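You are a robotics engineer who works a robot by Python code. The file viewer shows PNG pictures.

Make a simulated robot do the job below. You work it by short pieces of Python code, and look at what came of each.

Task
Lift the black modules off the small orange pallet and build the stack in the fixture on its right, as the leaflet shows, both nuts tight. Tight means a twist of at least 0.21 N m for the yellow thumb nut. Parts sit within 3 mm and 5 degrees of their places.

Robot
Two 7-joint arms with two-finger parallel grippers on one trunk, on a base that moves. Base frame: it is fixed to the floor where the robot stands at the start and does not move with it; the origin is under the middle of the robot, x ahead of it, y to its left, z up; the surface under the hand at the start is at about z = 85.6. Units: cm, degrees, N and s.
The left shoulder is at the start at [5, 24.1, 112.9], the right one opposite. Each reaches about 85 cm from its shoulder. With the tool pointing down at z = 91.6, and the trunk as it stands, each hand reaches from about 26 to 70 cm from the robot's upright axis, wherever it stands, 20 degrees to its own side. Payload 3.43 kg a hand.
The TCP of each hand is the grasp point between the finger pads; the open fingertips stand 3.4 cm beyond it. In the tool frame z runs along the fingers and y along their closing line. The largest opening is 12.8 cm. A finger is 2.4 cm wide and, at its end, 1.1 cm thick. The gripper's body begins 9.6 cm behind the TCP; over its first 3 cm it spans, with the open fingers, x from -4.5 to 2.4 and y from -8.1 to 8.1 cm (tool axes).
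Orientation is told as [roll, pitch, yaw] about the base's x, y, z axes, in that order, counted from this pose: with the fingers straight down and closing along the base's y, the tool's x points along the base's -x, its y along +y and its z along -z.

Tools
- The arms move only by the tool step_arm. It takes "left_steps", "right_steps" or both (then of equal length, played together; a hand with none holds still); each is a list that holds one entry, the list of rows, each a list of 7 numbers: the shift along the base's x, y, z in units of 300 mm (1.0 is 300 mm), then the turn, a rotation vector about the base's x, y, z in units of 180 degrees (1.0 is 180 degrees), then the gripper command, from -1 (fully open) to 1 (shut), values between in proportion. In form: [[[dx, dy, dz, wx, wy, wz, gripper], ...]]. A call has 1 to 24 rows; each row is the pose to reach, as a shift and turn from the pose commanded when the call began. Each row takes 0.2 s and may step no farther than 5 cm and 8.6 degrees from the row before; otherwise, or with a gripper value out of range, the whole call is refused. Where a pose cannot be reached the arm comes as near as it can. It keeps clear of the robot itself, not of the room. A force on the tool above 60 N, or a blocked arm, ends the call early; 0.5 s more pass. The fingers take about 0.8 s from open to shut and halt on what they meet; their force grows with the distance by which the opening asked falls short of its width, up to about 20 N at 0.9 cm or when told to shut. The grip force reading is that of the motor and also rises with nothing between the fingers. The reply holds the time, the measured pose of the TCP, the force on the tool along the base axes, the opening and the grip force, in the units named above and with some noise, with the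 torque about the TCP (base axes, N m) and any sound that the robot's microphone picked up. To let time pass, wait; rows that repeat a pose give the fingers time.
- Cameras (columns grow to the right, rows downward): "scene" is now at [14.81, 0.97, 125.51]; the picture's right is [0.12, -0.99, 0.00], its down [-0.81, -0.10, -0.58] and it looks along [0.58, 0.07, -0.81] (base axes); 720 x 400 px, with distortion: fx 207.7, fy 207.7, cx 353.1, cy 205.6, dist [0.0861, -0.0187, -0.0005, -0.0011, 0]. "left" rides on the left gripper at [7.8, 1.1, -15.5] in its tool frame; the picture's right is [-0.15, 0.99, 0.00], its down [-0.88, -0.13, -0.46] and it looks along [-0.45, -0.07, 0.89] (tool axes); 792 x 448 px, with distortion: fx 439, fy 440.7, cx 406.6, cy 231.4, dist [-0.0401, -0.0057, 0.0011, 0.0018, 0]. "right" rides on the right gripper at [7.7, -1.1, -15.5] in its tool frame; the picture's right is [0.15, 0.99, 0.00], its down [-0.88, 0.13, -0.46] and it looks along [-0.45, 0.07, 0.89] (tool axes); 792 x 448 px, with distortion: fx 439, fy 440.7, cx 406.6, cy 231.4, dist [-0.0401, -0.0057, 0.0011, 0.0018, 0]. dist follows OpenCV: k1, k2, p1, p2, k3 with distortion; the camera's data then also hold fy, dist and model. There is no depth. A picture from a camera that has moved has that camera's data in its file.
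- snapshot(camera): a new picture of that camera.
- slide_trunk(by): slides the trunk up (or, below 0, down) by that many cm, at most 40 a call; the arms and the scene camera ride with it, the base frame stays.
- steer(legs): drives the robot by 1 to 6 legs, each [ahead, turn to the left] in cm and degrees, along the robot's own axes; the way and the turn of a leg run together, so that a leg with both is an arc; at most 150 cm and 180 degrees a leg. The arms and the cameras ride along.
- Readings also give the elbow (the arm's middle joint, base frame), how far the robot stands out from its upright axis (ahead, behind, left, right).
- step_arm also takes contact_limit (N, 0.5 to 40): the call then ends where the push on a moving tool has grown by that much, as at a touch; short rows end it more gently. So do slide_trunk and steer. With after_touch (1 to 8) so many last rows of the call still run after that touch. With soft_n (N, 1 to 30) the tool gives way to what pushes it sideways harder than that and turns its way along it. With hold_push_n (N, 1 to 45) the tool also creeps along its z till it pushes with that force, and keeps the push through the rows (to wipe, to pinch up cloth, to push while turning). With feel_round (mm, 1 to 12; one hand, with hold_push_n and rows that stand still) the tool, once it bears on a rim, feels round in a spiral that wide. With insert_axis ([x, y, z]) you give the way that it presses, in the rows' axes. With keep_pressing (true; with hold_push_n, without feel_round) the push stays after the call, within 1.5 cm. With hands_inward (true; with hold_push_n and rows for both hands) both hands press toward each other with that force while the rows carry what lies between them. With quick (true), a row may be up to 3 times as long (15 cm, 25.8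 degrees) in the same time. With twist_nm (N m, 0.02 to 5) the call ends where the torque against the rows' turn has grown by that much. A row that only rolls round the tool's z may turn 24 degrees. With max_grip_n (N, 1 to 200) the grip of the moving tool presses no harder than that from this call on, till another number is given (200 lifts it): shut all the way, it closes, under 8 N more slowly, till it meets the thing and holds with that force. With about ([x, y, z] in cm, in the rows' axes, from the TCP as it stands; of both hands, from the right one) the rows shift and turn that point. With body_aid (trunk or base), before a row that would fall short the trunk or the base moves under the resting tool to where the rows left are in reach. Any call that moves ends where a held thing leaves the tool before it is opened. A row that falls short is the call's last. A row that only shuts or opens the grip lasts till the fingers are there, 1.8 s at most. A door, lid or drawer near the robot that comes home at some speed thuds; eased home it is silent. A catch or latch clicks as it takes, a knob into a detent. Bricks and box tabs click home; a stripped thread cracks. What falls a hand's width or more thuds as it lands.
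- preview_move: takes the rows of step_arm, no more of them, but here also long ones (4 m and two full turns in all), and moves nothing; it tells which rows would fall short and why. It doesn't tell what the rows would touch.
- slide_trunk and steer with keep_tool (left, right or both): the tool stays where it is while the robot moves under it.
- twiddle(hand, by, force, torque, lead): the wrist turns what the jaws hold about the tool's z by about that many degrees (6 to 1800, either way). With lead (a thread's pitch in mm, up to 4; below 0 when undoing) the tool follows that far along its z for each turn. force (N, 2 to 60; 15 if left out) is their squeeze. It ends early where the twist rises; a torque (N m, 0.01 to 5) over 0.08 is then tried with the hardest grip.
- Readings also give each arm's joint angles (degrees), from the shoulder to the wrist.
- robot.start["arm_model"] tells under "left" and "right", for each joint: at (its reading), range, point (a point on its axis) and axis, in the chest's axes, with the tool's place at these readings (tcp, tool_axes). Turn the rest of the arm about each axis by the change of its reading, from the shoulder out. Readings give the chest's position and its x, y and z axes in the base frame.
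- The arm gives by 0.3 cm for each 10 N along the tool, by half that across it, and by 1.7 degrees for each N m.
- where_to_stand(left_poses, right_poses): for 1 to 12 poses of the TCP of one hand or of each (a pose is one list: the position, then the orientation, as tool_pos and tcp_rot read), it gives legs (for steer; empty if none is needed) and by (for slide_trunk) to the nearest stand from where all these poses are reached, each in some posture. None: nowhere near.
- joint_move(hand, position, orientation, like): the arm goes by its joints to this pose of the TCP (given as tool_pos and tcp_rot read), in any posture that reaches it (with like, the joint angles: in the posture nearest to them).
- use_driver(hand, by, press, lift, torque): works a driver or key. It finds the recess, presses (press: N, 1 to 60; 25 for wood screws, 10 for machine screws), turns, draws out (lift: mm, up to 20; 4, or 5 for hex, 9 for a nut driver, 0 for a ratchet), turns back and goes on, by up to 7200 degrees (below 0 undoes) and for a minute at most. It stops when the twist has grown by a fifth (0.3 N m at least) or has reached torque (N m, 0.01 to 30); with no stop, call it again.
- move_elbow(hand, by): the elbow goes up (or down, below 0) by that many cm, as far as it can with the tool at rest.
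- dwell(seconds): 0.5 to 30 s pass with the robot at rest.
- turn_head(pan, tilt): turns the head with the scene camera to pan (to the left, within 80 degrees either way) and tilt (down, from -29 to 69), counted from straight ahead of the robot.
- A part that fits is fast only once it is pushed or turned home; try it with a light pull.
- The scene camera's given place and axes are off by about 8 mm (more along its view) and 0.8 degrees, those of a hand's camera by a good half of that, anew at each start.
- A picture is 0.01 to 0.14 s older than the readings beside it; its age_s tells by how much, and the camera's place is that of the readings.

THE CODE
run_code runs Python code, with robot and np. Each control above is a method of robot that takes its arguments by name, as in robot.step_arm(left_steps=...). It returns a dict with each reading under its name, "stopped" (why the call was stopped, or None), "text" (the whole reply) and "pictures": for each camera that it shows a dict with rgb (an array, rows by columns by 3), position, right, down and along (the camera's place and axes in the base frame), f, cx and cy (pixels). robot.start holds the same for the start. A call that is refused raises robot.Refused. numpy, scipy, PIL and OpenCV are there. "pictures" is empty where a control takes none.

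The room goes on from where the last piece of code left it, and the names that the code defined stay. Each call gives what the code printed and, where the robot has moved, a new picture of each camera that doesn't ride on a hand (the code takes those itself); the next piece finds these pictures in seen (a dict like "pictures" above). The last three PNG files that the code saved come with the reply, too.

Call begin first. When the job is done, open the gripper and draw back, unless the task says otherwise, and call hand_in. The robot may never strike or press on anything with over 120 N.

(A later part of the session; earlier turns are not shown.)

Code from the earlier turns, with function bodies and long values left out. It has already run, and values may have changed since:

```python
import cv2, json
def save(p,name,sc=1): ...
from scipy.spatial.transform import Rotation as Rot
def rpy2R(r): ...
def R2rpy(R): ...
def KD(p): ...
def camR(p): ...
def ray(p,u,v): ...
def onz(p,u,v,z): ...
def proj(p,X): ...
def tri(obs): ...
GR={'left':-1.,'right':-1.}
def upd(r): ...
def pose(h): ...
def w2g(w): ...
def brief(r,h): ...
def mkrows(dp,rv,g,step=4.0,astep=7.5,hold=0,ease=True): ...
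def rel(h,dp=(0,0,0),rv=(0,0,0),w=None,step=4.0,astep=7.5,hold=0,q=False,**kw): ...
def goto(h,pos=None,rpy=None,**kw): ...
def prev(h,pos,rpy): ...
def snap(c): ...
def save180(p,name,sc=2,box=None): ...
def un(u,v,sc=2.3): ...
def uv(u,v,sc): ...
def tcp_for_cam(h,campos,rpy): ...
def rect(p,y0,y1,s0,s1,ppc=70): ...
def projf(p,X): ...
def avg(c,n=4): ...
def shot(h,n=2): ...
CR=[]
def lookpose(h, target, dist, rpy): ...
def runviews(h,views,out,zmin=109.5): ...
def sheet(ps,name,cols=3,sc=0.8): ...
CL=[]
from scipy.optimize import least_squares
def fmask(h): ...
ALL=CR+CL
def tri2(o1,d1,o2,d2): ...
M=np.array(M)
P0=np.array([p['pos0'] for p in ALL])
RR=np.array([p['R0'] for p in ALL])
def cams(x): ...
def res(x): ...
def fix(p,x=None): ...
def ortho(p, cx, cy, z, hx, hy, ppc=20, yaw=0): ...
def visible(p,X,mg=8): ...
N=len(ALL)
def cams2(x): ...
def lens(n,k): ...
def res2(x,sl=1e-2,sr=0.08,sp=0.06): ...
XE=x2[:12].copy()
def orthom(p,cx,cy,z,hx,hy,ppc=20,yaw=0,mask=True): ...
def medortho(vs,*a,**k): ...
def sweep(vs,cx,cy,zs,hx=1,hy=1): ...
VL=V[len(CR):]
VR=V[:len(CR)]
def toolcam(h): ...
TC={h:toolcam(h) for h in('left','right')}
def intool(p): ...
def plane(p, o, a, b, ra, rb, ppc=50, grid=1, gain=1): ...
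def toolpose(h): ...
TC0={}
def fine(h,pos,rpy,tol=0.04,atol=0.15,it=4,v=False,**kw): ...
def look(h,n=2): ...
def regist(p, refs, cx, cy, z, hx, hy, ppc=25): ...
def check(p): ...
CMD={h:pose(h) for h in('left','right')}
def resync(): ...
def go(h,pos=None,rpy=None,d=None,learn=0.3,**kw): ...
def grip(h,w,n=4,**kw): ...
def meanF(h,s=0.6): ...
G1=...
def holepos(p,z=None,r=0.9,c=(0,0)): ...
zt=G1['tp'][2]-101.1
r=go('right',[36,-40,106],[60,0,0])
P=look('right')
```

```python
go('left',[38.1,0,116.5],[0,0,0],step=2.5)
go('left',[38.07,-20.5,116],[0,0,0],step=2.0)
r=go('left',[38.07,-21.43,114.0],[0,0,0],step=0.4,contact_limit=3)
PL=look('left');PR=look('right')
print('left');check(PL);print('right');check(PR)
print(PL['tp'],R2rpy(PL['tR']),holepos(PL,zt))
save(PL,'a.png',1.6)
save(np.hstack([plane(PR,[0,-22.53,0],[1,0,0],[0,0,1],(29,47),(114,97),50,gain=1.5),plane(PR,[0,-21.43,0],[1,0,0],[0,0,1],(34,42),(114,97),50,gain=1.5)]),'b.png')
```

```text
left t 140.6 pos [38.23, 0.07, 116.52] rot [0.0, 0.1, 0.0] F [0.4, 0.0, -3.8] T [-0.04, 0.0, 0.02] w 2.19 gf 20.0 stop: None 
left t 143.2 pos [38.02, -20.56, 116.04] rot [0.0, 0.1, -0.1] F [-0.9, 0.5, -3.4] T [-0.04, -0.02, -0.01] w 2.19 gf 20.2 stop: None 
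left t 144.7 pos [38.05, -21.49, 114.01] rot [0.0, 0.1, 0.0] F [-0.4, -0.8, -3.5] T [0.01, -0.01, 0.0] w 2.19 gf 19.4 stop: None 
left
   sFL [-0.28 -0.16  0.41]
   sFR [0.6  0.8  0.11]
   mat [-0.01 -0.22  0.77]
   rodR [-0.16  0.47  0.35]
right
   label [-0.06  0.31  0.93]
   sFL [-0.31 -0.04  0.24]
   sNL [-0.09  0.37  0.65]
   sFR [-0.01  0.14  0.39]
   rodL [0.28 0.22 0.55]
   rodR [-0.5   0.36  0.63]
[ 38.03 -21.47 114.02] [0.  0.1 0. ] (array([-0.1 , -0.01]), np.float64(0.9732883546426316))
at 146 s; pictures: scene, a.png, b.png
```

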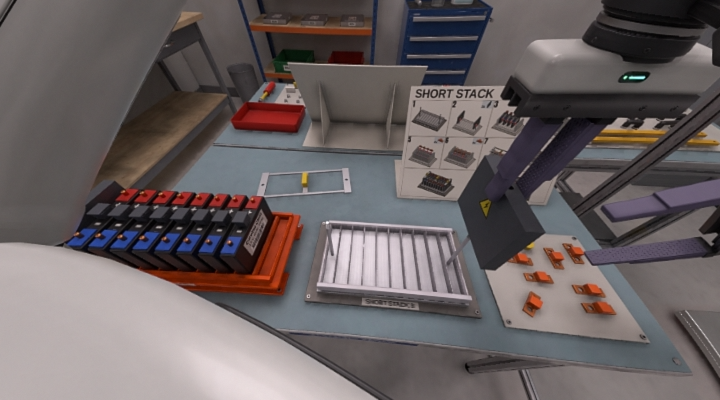

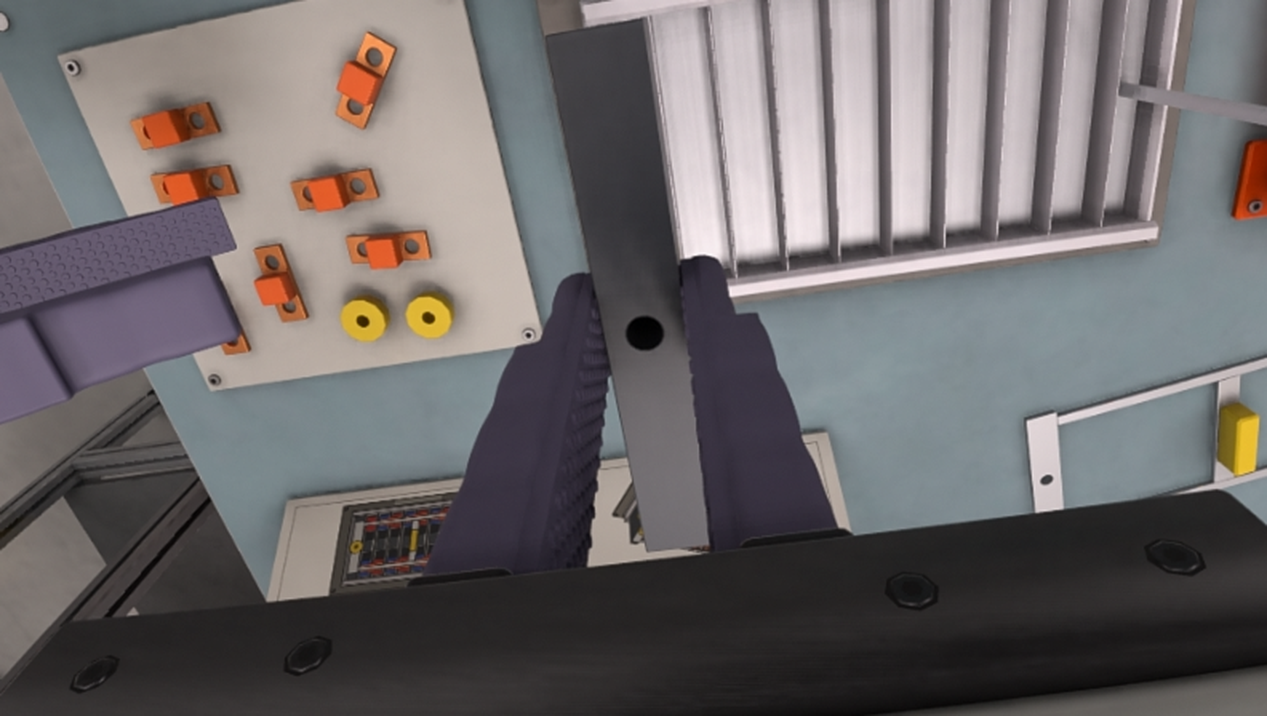

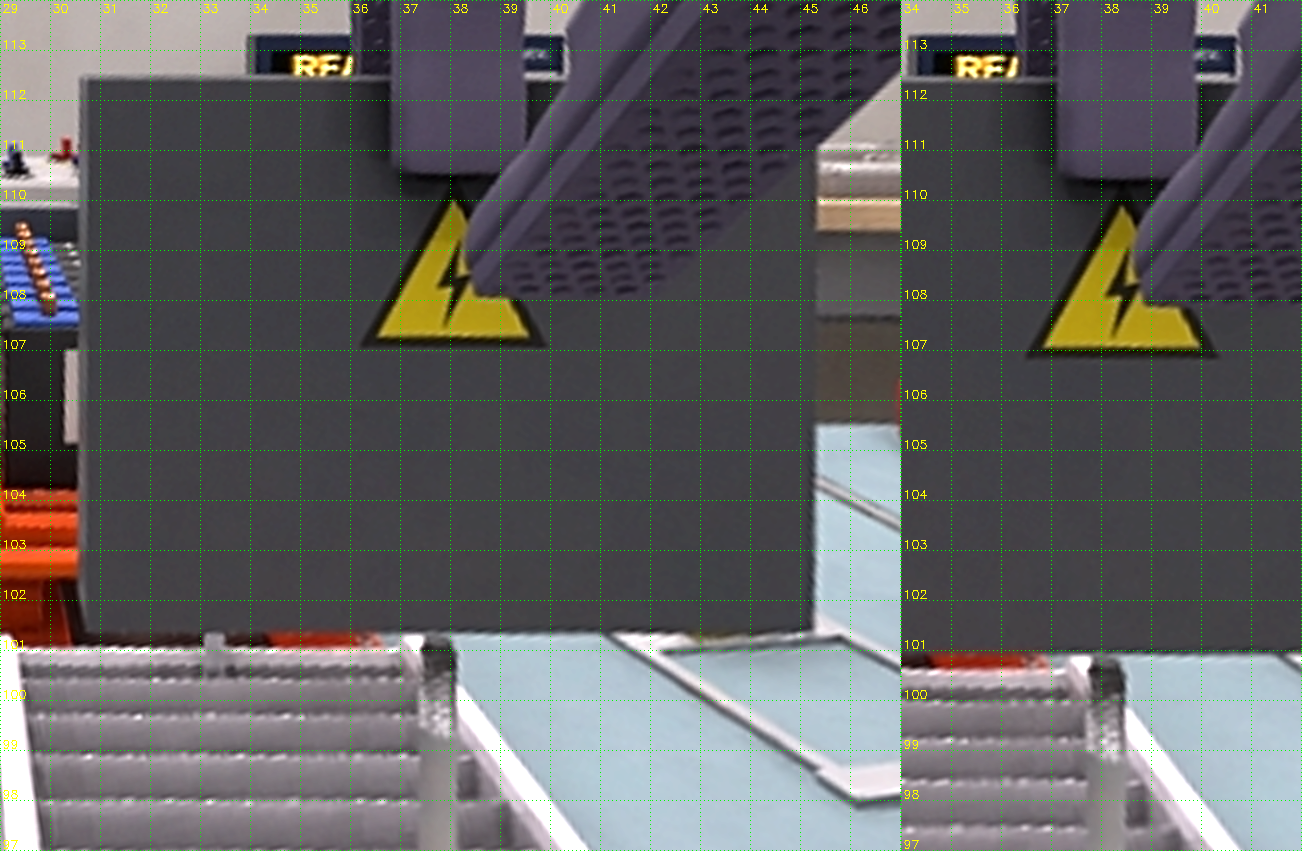

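```python
go('left',[38.13,-21.6,113.8],[0,0,0],step=0.2)
r=go('left',[38.13,-21.6,111.5],[0,0,0],step=0.2,contact_limit=3)
print(meanF('left'))
```

```text
left t 146.5 pos [38.14, -21.65, 113.8] rot [0.0, 0.1, 0.0] F [-0.4, -0.2, -3.5] T [-0.02, 0.01, -0.01] w 2.19 gf 19.8 stop: None 
left t 149.3 pos [38.14, -21.64, 111.45] rot [0.0, 0.1, 0.0] F [0.0, -1.0, -4.4] T [-0.02, 0.02, -0.01] w 2.19 gf 19.6 stop: None 
(array([ 0.11, -0.01, -4.07]), array([-0.02, -0.01,  0.04]))
at 150 s; pictures: scene
```

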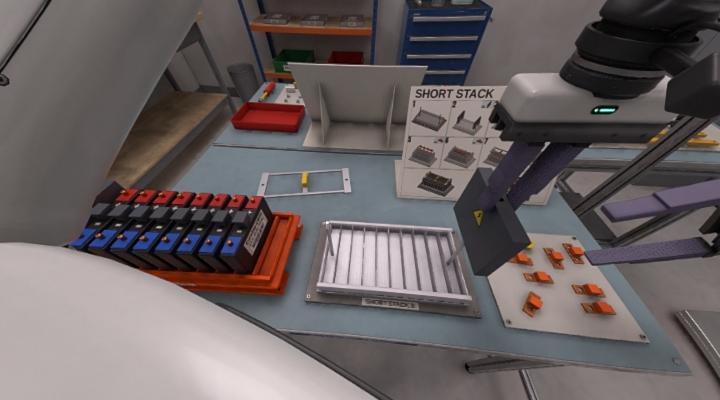

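```python
r=go('left',[38.12,-21.57,103],[0,0,0],step=0.5,contact_limit=4)
print(meanF('left'))
if not r['stopped']:
    r=go('left',[38.1,-21.53,98.8],[0,0,0],step=0.2,contact_limit=5)
    print(meanF('left'))
PL=look('left');PR=look('right'); sheet([PL,PR],'a.png',1,1.6)
```

```text
left t 153.7 pos [38.07, -21.46, 102.98] rot [0.0, 0.1, 0.0] F [-0.4, -0.7, -4.1] T [-0.05, -0.03, 0.01] w 2.19 gf 19.7 stop: None 
(array([ 0.09,  0.06, -3.74]), array([-0.01,  0.01, -0.01]))
left t 158.4 pos [38.14, -21.47, 99.99] rot [0.0, -0.3, 0.0] F [0.6, -0.5, -2.7] T [-0.09, 0.13, 0.04] w 2.19 gf 20.2 stop: stopped in row 18 (left hand): the force on the tool changed by as much as was asked; the commanded pose now lies on the row's line, as far along as the tool got 
(array([ 0.29, -1.11, -2.4 ]), array([-0.16,  0.09,  0.02]))
at 160 s; pictures: scene, a.png
```

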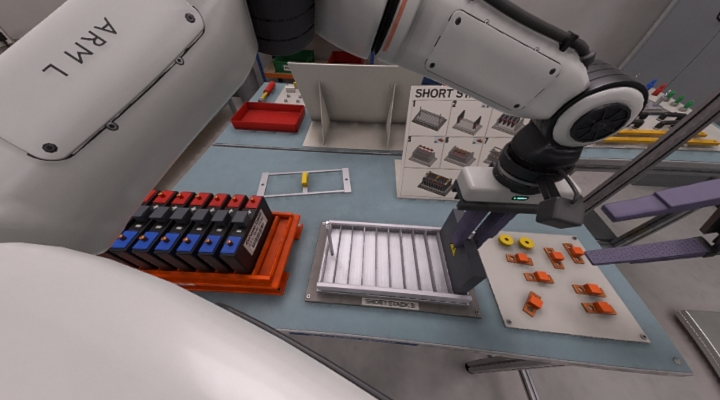

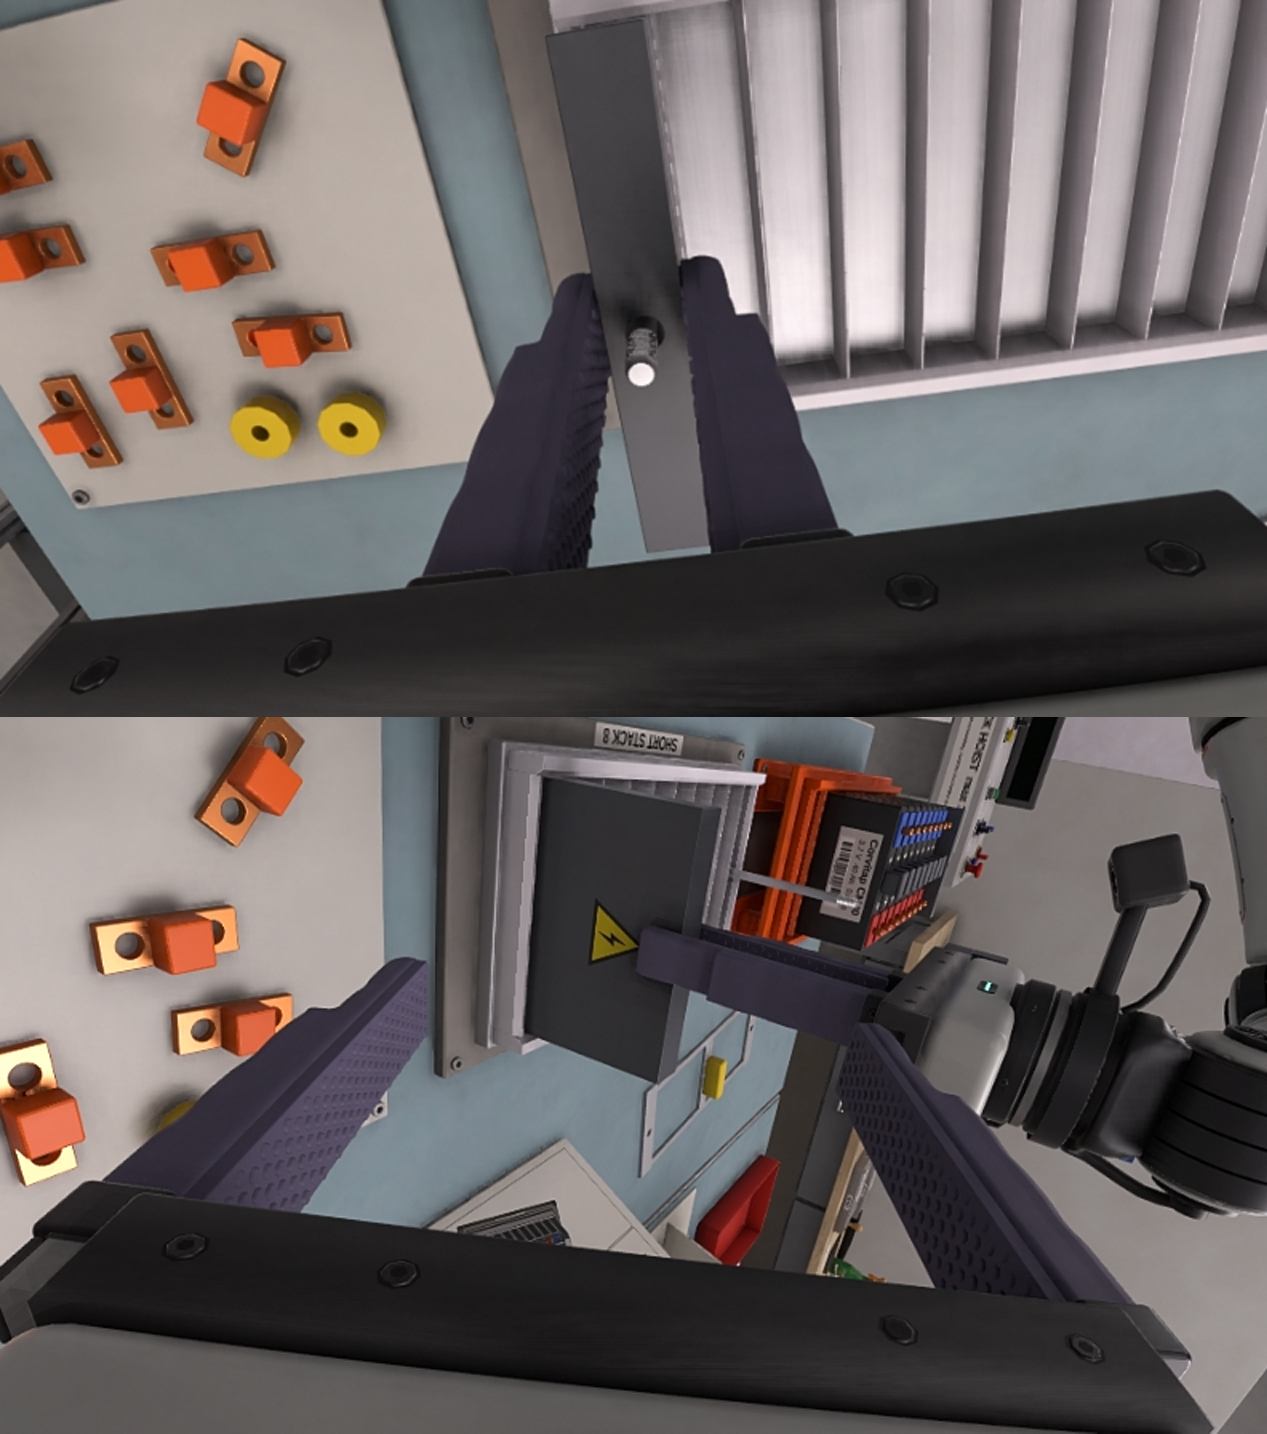

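```python
def go(h,pos=None,rpy=None,d=None,learn=0.3,**kw):
    p,R=CMD[h]
    tp=p.copy() if pos is None else np.array([p[i] if pos[i] is None else pos[i] for i in range(3)],float)
    if d is not None: tp=tp+np.array(d,float)
    tR=R if rpy is None else rpy2R(rpy)
    rv=Rot.from_matrix(tR@R.T).as_rotvec(degrees=True)
    r=rel(h,tp-p,rv,**kw)
    mp,mR=pose(h); er=Rot.from_matrix(mR@tR.T).as_rotvec()
    special='hold_push_n' in kw or 'soft_n' in kw
    if r['stopped'] and "row's line" in r['stopped'] and not special and np.linalg.norm(tp-p)>1e-3:
        f=(mp-p)@(tp-p)/((tp-p)@(tp-p)); CMD[h]=(p+f*(tp-p),Rot.from_rotvec(rv*np.clip(f,0,1),degrees=True).as_matrix()@R)
    elif r['stopped'] or np.linalg.norm(mp-tp)>0.8 or np.degrees(np.linalg.norm(er))>2 or special:
        if not r['stopped'] and not special: print('!! OFF',mp-tp,np.degrees(er)); print([l for l in r['text'].split('\n') if 'short' in l])
        CMD[h]=(mp,mR)
    else: CMD[h]=(tp+learn*(mp-tp),Rot.from_rotvec(learn*er).as_matrix()@tR)
    return r
CMD['left']=(np.array([38.1,-21.53,99.99]),rpy2R([0,0,0]))
r=go('left',d=[0,0,-0.3],step=0.1,learn=0); print(meanF('left'))
print('floor',tri([(VR[0],*uv(256/0.7,101/0.7,1)),(VR[6],(259)/0.7,(747-628)/0.7),(VL[1],(641-554)/0.7,136/0.7)]))
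```

```text
left t 160.9 pos [38.18, -21.45, 99.96] rot [-0.2, 0.0, 0.0] F [-0.1, -0.5, 3.9] T [-0.05, 0.2, 0.0] w 2.19 gf 19.9 stop: None 
(array([ 0.04, -0.84,  3.68]), array([-0.06,  0.21,  0.01]))
floor (array([ 38.07, -21.61,  87.96]), [array([1.4, 2.4]), array([-0.1,  4.8]), array([ 3.1, -3.1])])
at 161 s; pictures: scene
```

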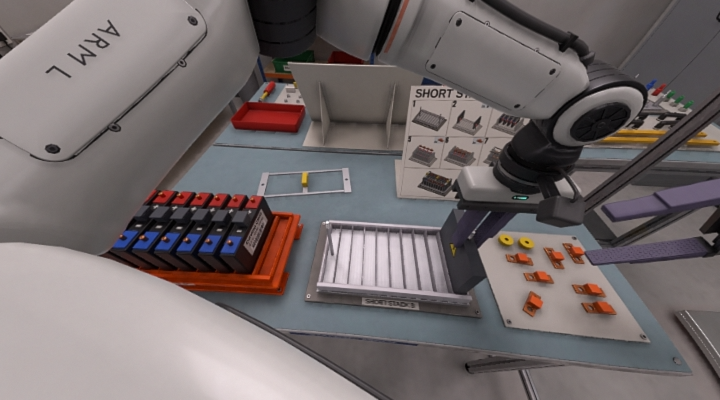

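```python
go('left',d=[0,0,0.15],learn=0)
grip('left',4,5)
go('left',[38.1,-21.5,109],[0,0,0],step=1.5)
P=look('left'); save(P,'a.png',1.3)
go('left',[38.1,0,110],[0,0,0])
r=go('left',[38.1,20,109],[0,0,0]); print(r['left_joint angles'],r['left_elbow'])
for z in(107,116): prev('left',[38.1,53.2,z],[0,0,0])
def prevpath(h,wps):
    p,R=CMD[h]
    rows=[[float(a) for a in list((np.array(w[:3])-p)/30)+list(Rot.from_matrix(rpy2R(w[3:])@R.T).as_rotvec()/np.pi)+[GR[h]]] for w in wps]
    print(robot.preview_move(**{h+'_steps':[rows]})['text'])
prevpath('left',[[38.1,53.2,107,0,0,0],[38.1,53.2,102.7,0,0,0],[38.1,53.2,110,0,0,0],[38.1,53.2,113,0,0,0],[38.1,53.2,116,0,0,0],[38.1,5.8,116,0,0,0]])
```

```text
left t 161.8 pos [38.18, -21.42, 99.97] rot [-0.3, 0.0, 0.0] F [0.1, -2.0, -0.7] T [-0.16, 0.21, 0.03] w 2.19 gf 20.2 stop: None 
left t 163.8 pos [38.15, -21.5, 100.09] rot [-0.5, 0.0, 0.0] F [-0.8, 0.2, 0.4] T [-0.02, 0.02, -0.01] w 3.99 gf 0.1 stop: None {'left_mean force': [-0.03, 0.01, -0.3], 'right_mean force': [-0.12, 0.02, -0.11]}
left t 165.6 pos [38.17, -21.45, 108.98] rot [0.1, 0.0, 0.1] F [-0.4, -0.2, 0.3] T [-0.03, 0.0, 0.01] w 3.99 gf 0.1 stop: None 
left t 167.7 pos [38.03, -0.09, 110.11] rot [-0.1, -0.1, -0.1] F [-0.3, 0.6, -0.3] T [0.01, -0.01, 0.02] w 3.99 gf 0.1 stop: None 
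left t 169.4 pos [38.22, 20.08, 109.02] rot [-0.2, 0.0, -0.1] F [-1.0, -0.2, 0.6] T [0.01, 0.04, -0.02] w 3.99 gf 0.1 stop: None 
[143.4, 80.6, -119.0, 133.7, 112.5, -101.4, 73.4] [28.19, 47.73, 125.79]
every row is in reach
every row is in reach
every row is in reach
at 169 s; pictures: scene, a.png
```

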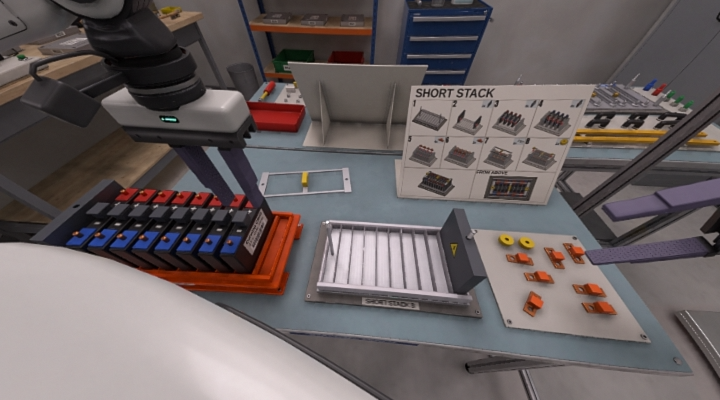

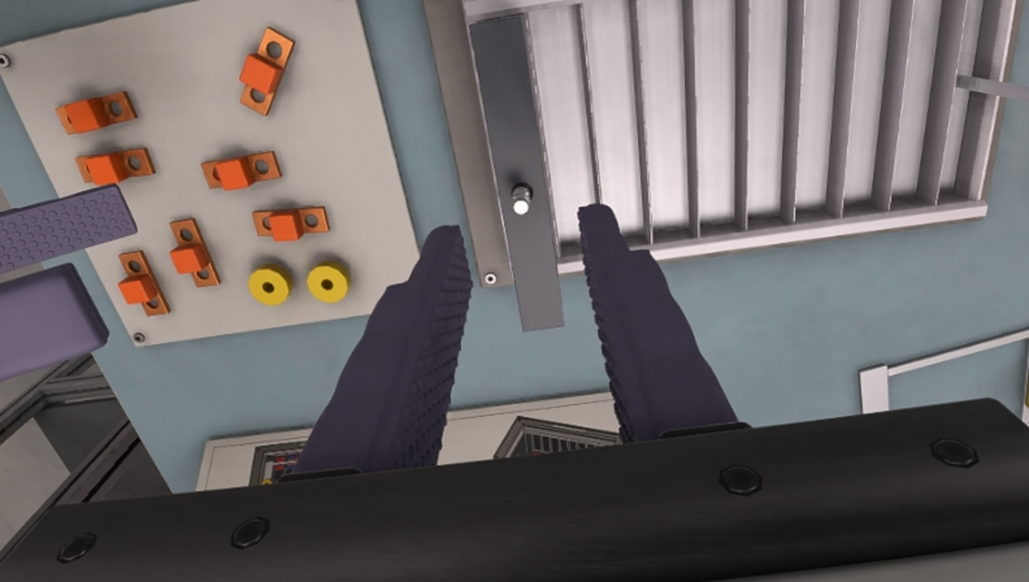

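```python
go('left',[38.1,52,108],[0,0,0],w=2.76,step=3)
r=go('left',[38.14,53.2,105.2],[0,0,0],step=0.7); print(r['left_joint angles'],r['left_elbow'])
P=look('left'); print(P['tp'],holepos(P,P['tp'][2]-101.1))
save(P,'a.png',1.3)
save(plane(P,[0,0,101.1],[0,-1,0],[1,0,0],(-58,-46),(47,29),45,gain=1.3),'b.png')
```

```text
left t 172.2 pos [38.09, 52.16, 107.93] rot [-0.2, 0.0, -0.1] F [0.5, 0.0, 0.2] T [0.02, -0.01, -0.03] w 2.79 gf 0.0 stop: None 
left t 173.6 pos [38.13, 53.22, 105.11] rot [-0.2, 0.0, -0.1] F [-0.2, -0.1, -0.4] T [-0.01, -0.01, -0.01] w 2.79 gf 0.1 stop: None 
[77.4, 123.3, -71.5, 101.6, 98.5, -96.3, 0.0] [8.07, 51.24, 125.13]
[ 38.12  53.21 105.14] (array([-0.06, -0.01]), np.float64(0.9857023367058652))
at 174 s; pictures: scene, a.png, b.png
```

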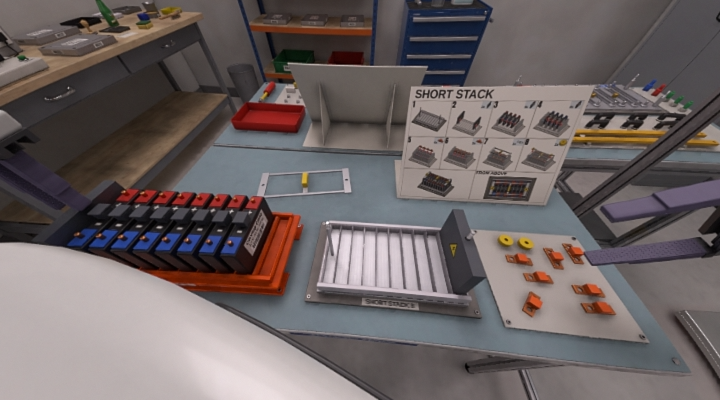

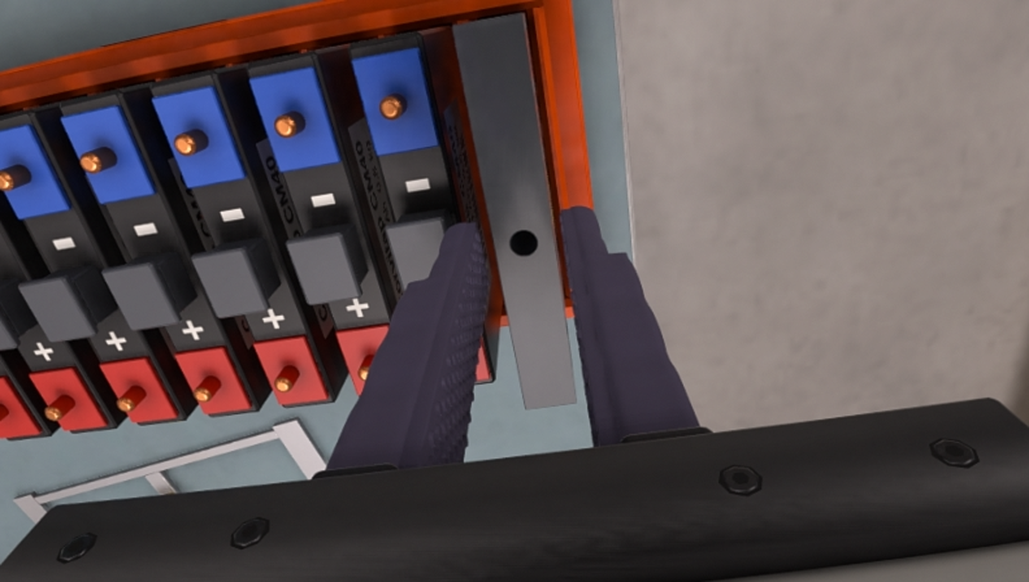

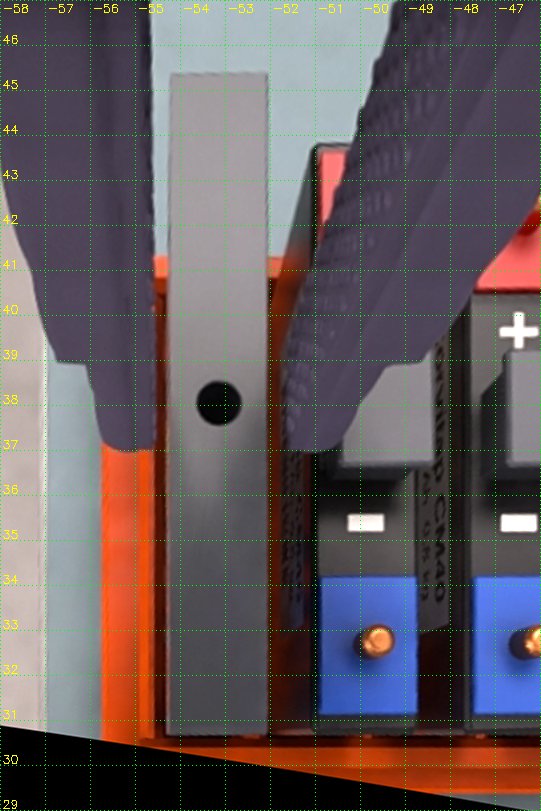

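```python
for i in range(3):
    r=upd(robot.dwell(seconds=0.5)); a,b=toolpose('left'); print(r['left_tool_pos'],r['left_tcp_rot'],a,R2rpy(b))
print(TC0['left'],P['position'],P['pos0'])
P=look('left'); hp=holepos(P,P['tp'][2]-101.1)[0]; print(hp,P['tp']+P['tR']@np.r_[hp,P['tp'][2]-101.1])
u=projf(intool(P),np.array([np.r_[hp,P['tp'][2]-101.1]]))[0]; print(onz(P,*u,101.1))
```

```text
[38.12, 53.21, 105.14] [-0.1, 0.0, -0.1] [ 37.98  53.16 105.16] [-0.21 -0.08 -0.11]
[38.12, 53.21, 105.14] [-0.1, 0.0, -0.1] [ 37.97  53.17 105.16] [-0.21 -0.08 -0.1 ]
[38.12, 53.21, 105.14] [-0.1, 0.0, -0.1] [ 37.97  53.16 105.16] [-0.21 -0.08 -0.11]
(array([  7.77,   1.15, -15.45]), array([[-0.15, -0.88, -0.45],
       [ 0.99, -0.13, -0.07],
       [ 0.  , -0.46,  0.89]])) [ 30.66  54.47 120.24] [ 30.19  54.39 120.59]
[-0.06 -0.01] [ 38.18  53.2  101.1 ]
[ 38.04  53.14 101.1 ]
at 176 s; pictures: scene
```

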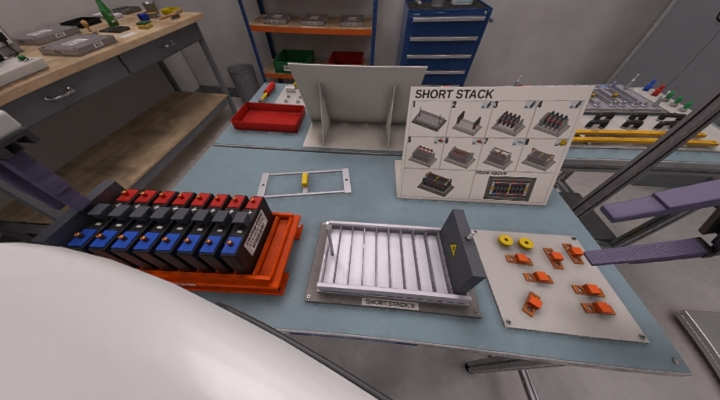

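```python
for h,ps,vs in(('right',CR,VR),('left',CL,VL)):
    A=np.array([p['tR'].T@(p['pos0']-p['tp']) for p in ps]); print(h,'given cam in tool sd',A.std(0))
    for nm in('reading','camera'):
        E=[]
        for p,v in zip(ps,vs):
            if nm=='reading': c,R=TC[h]; pos=p['tp']+p['tR']@c; Rc=p['tR']@R
            else: f=fix(p); pos=f['position']; Rc=camR(f)
            X=np.array([0,-5,38.]) # a point in view
            E.append((pos+Rc@X)-(v['position']+camR(v)@X))
        print('  ',nm,np.std(E,0),np.mean(E,0))
```

```text
right given cam in tool sd [0.12 0.18 0.1 ]
   reading [0.11 0.08 0.05] [ 0.02 -0.13 -0.  ]
   camera [0.05 0.08 0.06] [-0.    0.03 -0.  ]
left given cam in tool sd [0.1  0.07 0.08]
   reading [0.06 0.08 0.06] [ 0.02 -0.03 -0.  ]
   camera [0.06 0.08 0.05] [-0.01 -0.03  0.  ]
at 176 s; pictures: none, as the robot has not moved
```

```python
P0c,RRc=P0.copy(),RR.copy()
P0t=np.array([p['tp']+p['tR']@TC0[p['hand']][0] for p in ALL]);RRt=np.array([p['tR']@TC0[p['hand']][1] for p in ALL])
out={}
for w in(0,0.5,1):
    P0=P0c*(1-w)+P0t*w
    RR=np.array([Rot.from_rotvec(w*Rot.from_matrix(b@a.T).as_rotvec()).as_matrix()@a for a,b in zip(RRc,RRt)])
    x=XE.copy()
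    for fs in(1,0.4): x=least_squares(res,x,loss='cauchy',f_scale=fs).x
    print(w,x,np.median(abs(res(x))))
    xx=np.r_[x,np.zeros(6+6*N)]
    for FS in(1.5,0.4): xx=least_squares(res2,xx,kwargs=dict(sl=1e-5),max_nfev=25).x
    print('   ',xx[:12],xx[18:].reshape(N,6).std(0),(res2(xx,1e-5)[len(M)+18:]**2).sum())
    out[w]=(xx,cams2(xx))
P0,RR=P0c,RRc
```

```text
0 [-0.12  0.02 -0.11  0.44  0.14 -1.17  0.15  0.18  0.13  0.05  0.35  0.43] 0.6941853859111238
    [ 0.02  0.23 -0.11  0.26  0.23 -0.96  0.01  0.08  0.22  0.15  0.24  0.52] [0.06 0.04 0.04 0.05 0.06 0.05] 113.51183897740704
0.5 [-0.1   0.08 -0.07  0.36  0.2  -1.12 -0.09  0.12  0.13  0.1   0.18  0.38] 0.4690745812659717
    [ 0.01  0.22 -0.12  0.23  0.25 -0.98  0.01  0.09  0.2   0.13  0.24  0.49] [0.05 0.04 0.03 0.03 0.04 0.03] 55.8781849803374
1 [-0.05  0.17 -0.07  0.24  0.26 -1.06 -0.46  0.06  0.18  0.13 -0.09  0.35] 0.7251653225012202
    [-0.01  0.22 -0.13  0.2   0.27 -1.    0.01  0.1   0.19  0.11  0.23  0.46] [0.05 0.06 0.05 0.05 0.04 0.04] 85.22812361823881
at 176 s; pictures: none, as the robot has not moved
```

```python
xx,(Pp,Rr)=out[0.5]; XE=xx[:12].copy()
V=[]
for p,a,b in zip(ALL,Pp,Rr):
    q=dict(p);q['position']=a;q['right'],q['down'],q['along']=b.T;V.append(q)
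VL=V[len(CR):];VR=V[:len(CR)]
for k,h in enumerate(('right','left')):
    c=XE.reshape(2,6)[k]; c0,Rc=TC0[h]
    TC[h]=(c0+Rc@c[3:],Rc@Rot.from_rotvec(c[:3],degrees=True).as_matrix())
def fix(p):
    h=p['hand']; c0,Rc=TC0[h]
    Rcam=p['R0']@Rc.T; pcam=p['pos0']-Rcam@c0
    Rt=Rot.from_matrix(np.array([Rcam,p['tR']])).mean().as_matrix(); pt=(pcam+p['tp'])/2
    q=dict(p); q['bp'],q['bR']=pt,Rt
    q['position']=pt+Rt@TC[h][0]; q['right'],q['down'],q['along']=(Rt@TC[h][1]).T
    return q
r=go('left',[38.17,53.2,102.7],[0,0,0],step=0.5,contact_limit=4)
if not r['stopped']:
    grip('left',0,6)
    G2=look('left'); zt=G2['bp'][2]-101.1; print(zt,holepos(G2,zt))
    go('left',d=[0,0,1.0],step=0.3)
    r=go('left',d=[0,0,4],step=0.6,contact_limit=10)
    print(meanF('left'))
    go('left',[38.15,53.2,117],[0,0,0],step=1.5)
    P=look('left'); print(holepos(P,zt)); save(P,'a.png',1.3)
    prevpath('left',[[38.1,5.8,116.5,0,0,0],[38.1,5.8,100,0,0,0]])
save(np.hstack([medortho(V,38.2,y,100.65,1,1,100) for y in(5.8,-21.4)]),'b.png')
```

```text
left t 177.5 pos [38.04, 53.18, 102.8] rot [-0.1, 0.0, -0.1] F [-0.4, -0.1, -0.6] T [0.02, -0.01, 0.01] w 2.79 gf 0.0 stop: None 
left t 179.3 pos [38.04, 53.17, 102.81] rot [0.0, 0.0, -0.1] F [0.3, 0.2, -0.2] T [0.05, 0.0, 0.02] w 2.17 gf 20.1 stop: None {'left_mean force': [0.12, -0.18, 0.09], 'right_mean force': [0.08, 0.0, -0.03]}
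1.6392060379073712 (array([-0.07, -0.02]), np.float64(0.9880891067626051))
left t 181.1 pos [38.11, 53.17, 103.73] rot [-0.1, 0.0, -0.1] F [0.2, 0.5, -4.6] T [-0.02, -0.01, 0.0] w 2.17 gf 20.1 stop: None 
left t 183.1 pos [38.18, 53.27, 107.71] rot [-0.1, 0.0, -0.1] F [-0.1, -0.7, -4.1] T [0.08, 0.0, 0.0] w 2.17 gf 20.2 stop: None 
(array([-0.15, -0.34, -4.28]), array([ 0.  , -0.01, -0.02]))
left t 185.5 pos [38.16, 53.05, 116.95] rot [0.3, -0.4, -0.2] F [-1.0, -0.7, -3.8] T [-0.01, -0.01, -0.03] w 2.17 gf 19.7 stop: None 
(array([-0.07, -0.02]), np.float64(0.9871221928342105))
every row is in reach
at 186 s; pictures: scene, a.png, b.png
```

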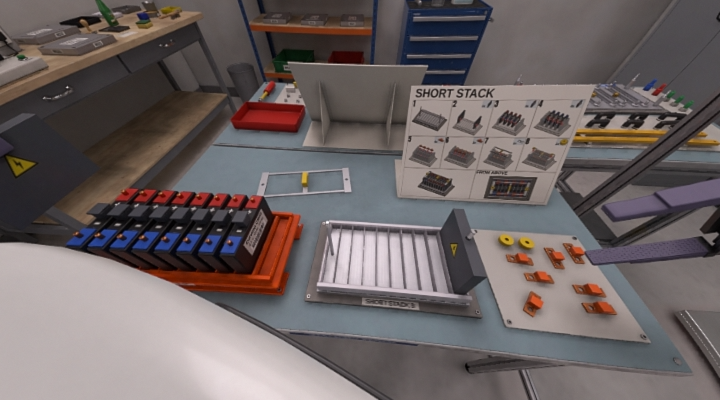

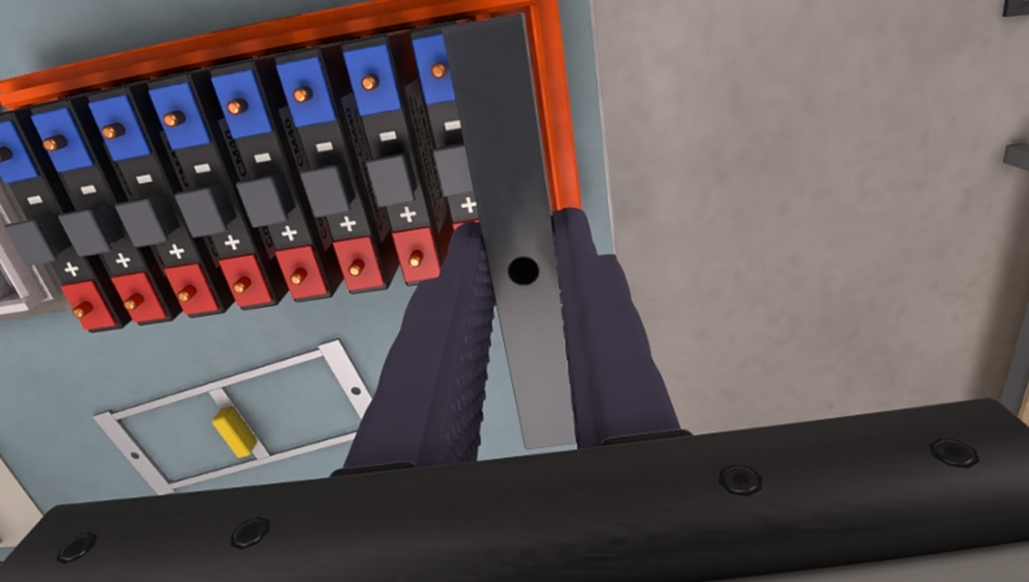

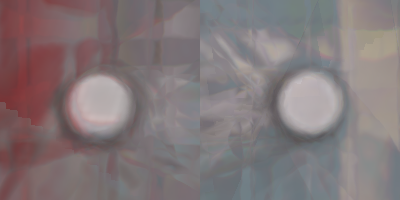

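```python
def check(p,thr=0.75):
    o=[]
    for n,a in dict(label=(28.4,-8,86,0.6,4),sFL=(47.7,9.8,86.3,0.8,0.8),sNL=(28.6,9.8,86.3,0.8,0.8),sFR=(47.7,-25.3,86.3,0.8,0.8),sNR=(28.6,-25.3,86.3,0.8,0.8),mat=(48.5,-31,85.8,0.8,0.8),mat2=(27.5,-31,85.8,0.8,0.8),rodL=(38.15,5.82,100.65,.36,.36),rodR=(38.17,-21.5,100.65,.36,.36)).items():
        if visible(p,a[:3]):
            e=regist(p,V,*a)
            if e is not None and e[2]>thr: print('  ',n,e); o.append(e[:2])
    return np.median(o,0) if o else None
go('left',[38.1,6.5,116.7],[0,0,0],step=2.2)
r=go('left',[38.08,5.82,114.0],[0,0,0],step=0.4,contact_limit=3)
PL=look('left');PR=look('right')
e=check(PL); hp=holepos(PL,zt)[0]
print('foot hole',PL['bp']+PL['bR']@np.r_[hp,zt+11],e)
save(PL,'a.png',1.3)
save(np.hstack([plane(PR,[0,4.72,0],[1,0,0],[0,0,1],(29,47),(114,97),40,gain=1.5),plane(PR,[0,5.82,0],[1,0,0],[0,0,1],(34,42),(114,97),40,gain=1.5)]),'b.png')
```

```text
left t 190.8 pos [38.14, 6.45, 116.7] rot [0.0, 0.0, 0.0] F [0.7, 0.8, -4.1] T [0.01, 0.0, 0.0] w 2.17 gf 20.2 stop: None 
left t 192.6 pos [38.14, 5.87, 113.99] rot [0.0, 0.0, 0.0] F [0.5, -0.5, -4.1] T [-0.02, -0.01, -0.02] w 2.17 gf 19.7 stop: None 
   label [ 0.09 -0.01  0.94]
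   sNR [ 0.09 -0.    0.89]
   rodR [0.07 0.01 0.95]
foot hole [ 38.2    5.84 101.41] [ 0.09 -0.  ]
at 194 s; pictures: scene, a.png, b.png
```

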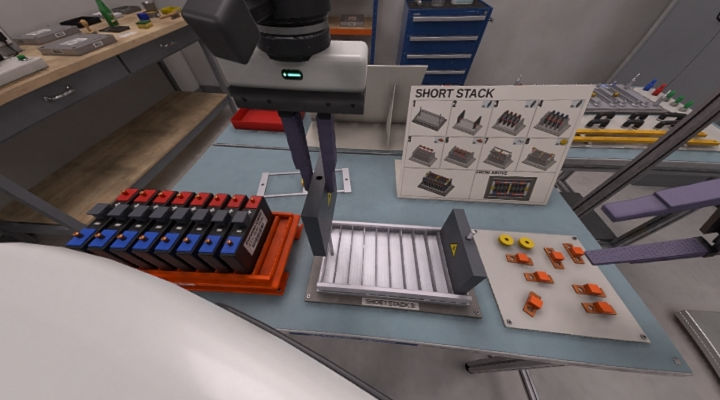

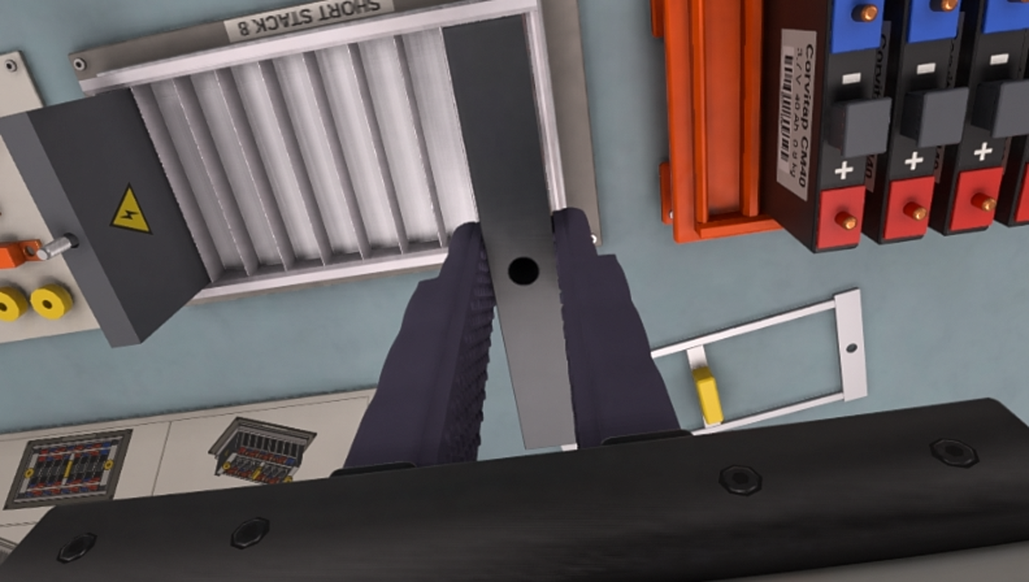

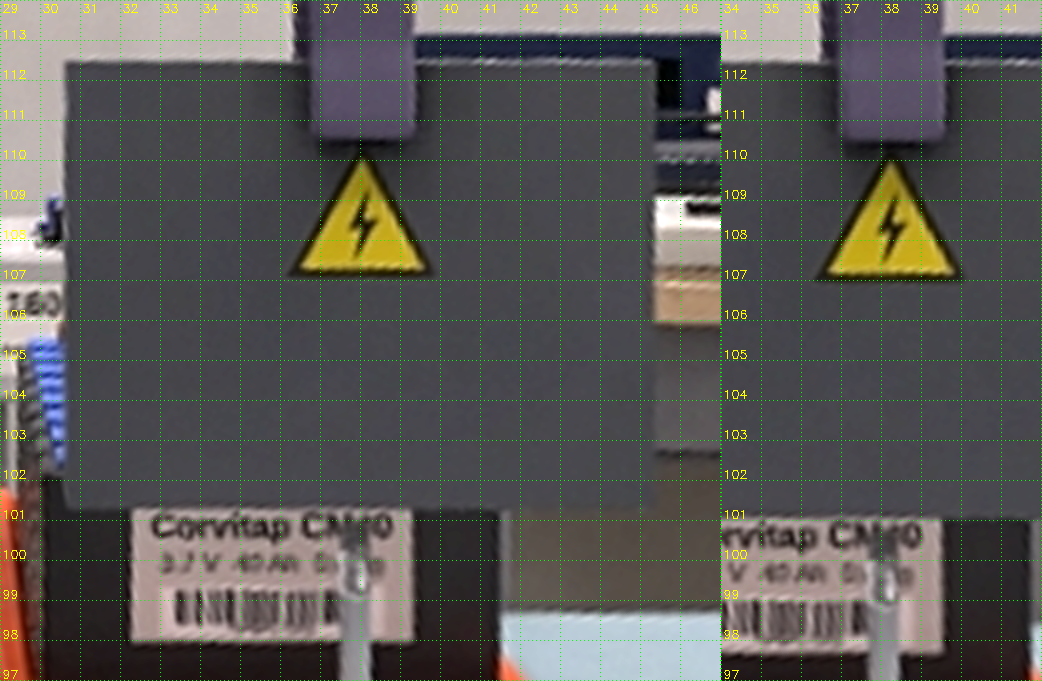

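```python
r=go('left',[38.12,5.83,111.5],[0,0,0],step=0.2,contact_limit=3)
if not r['stopped']:
    r=go('left',[38.12,5.83,103],[0,0,0],step=0.5,contact_limit=4)
    print(meanF('left'))
if not r['stopped']:
    r=go('left',[38.12,5.83,99.3],[0,0,0],step=0.2,contact_limit=6)
print(meanF('left'))
PL=look('left'); print(PL['bp'][2]-zt); save(PL,'a.png',1.3)
```

```text
left t 196.6 pos [38.16, 5.83, 111.56] rot [0.0, 0.0, 0.0] F [-0.3, -1.1, -4.8] T [0.02, -0.03, -0.02] w 2.17 gf 20.0 stop: None 
left t 200.6 pos [38.16, 5.79, 102.98] rot [-0.1, 0.0, -0.1] F [-0.3, -0.1, -5.0] T [-0.03, 0.01, 0.0] w 2.17 gf 19.9 stop: None 
(array([-0.24,  0.19, -3.66]), array([-0.04, -0.02, -0.02]))
left t 205.4 pos [38.0, 5.68, 99.9] rot [-0.1, 0.0, 0.0] F [-0.3, 0.7, -2.9] T [0.0, -0.07, -0.03] w 2.17 gf 20.0 stop: stopped in row 19 (left hand): the force on the tool changed by as much as was asked; the commanded pose now lies on the row's line, as far along as the tool got 
(array([-0.32, -0.16, -3.31]), array([-0.04, -0.06,  0.03]))
98.29998077217553
at 207 s; pictures: scene, a.png
```

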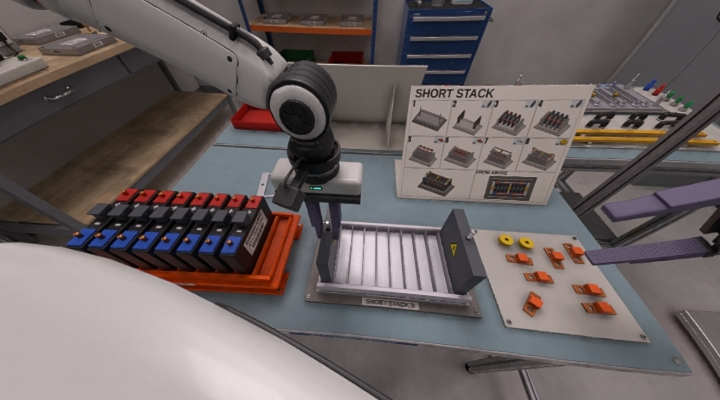

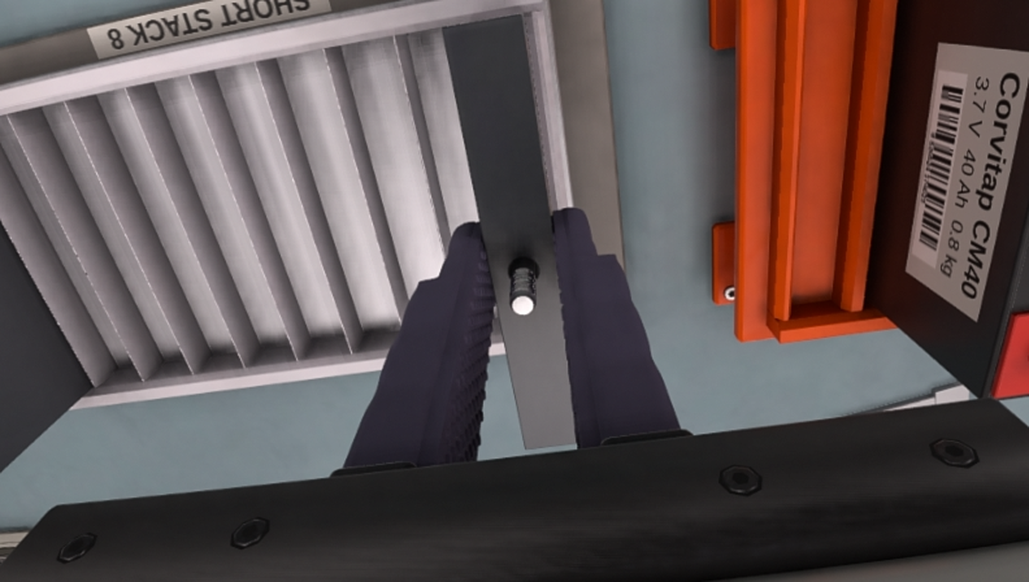

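```python
go('left',d=[0,0,-0.1],learn=0)
grip('left',4.2,5)
go('left',[38.12,5.83,110],[0,0,0],step=1.5)
go('left',[38.13,22.7,108],[0,0,90])
r=go('left',[38.13,22.7,105.3],[0,0,90],step=0.7); print(r['left_joint angles'],r['left_elbow'])
P=look('left'); save(P,'a.png',1.6)
save(plane(P,[0,0,99.05],[0,-1,0],[1,0,0],(-29,-19),(47,29),45,gain=1.3),'b.png')
```

```text
left t 206.9 pos [38.02, 5.68, 99.9] rot [-0.1, 0.0, 0.0] F [-0.4, 0.3, -1.1] T [-0.04, -0.11, 0.0] w 2.17 gf 19.8 stop: None 
left t 208.5 pos [38.1, 5.77, 99.84] rot [0.1, -0.1, 0.5] F [0.8, 0.0, 0.2] T [0.04, -0.03, 0.01] w 4.17 gf 0.0 stop: None {'left_mean force': [0.0, 0.15, 0.27], 'right_mean force': [0.02, 0.03, -0.12]}
left t 210.3 pos [38.02, 5.73, 110.01] rot [0.1, -0.1, 0.5] F [0.0, -0.3, -0.4] T [-0.05, 0.01, -0.02] w 4.17 gf 0.1 stop: None 
left t 213.4 pos [38.17, 22.75, 107.93] rot [0.2, 0.1, 89.9] F [0.4, 0.2, -0.5] T [0.0, -0.01, 0.02] w 4.17 gf 0.1 stop: None 
left t 214.6 pos [38.01, 22.75, 105.26] rot [0.2, 0.0, 89.8] F [1.0, 0.1, 0.7] T [0.0, 0.01, 0.02] w 4.17 gf 0.0 stop: None 
[-4.1, 91.6, 22.6, 136.4, 104.9, -101.5, 158.4] [25.62, 49.28, 122.57]
at 215 s; pictures: scene, a.png, b.png
```

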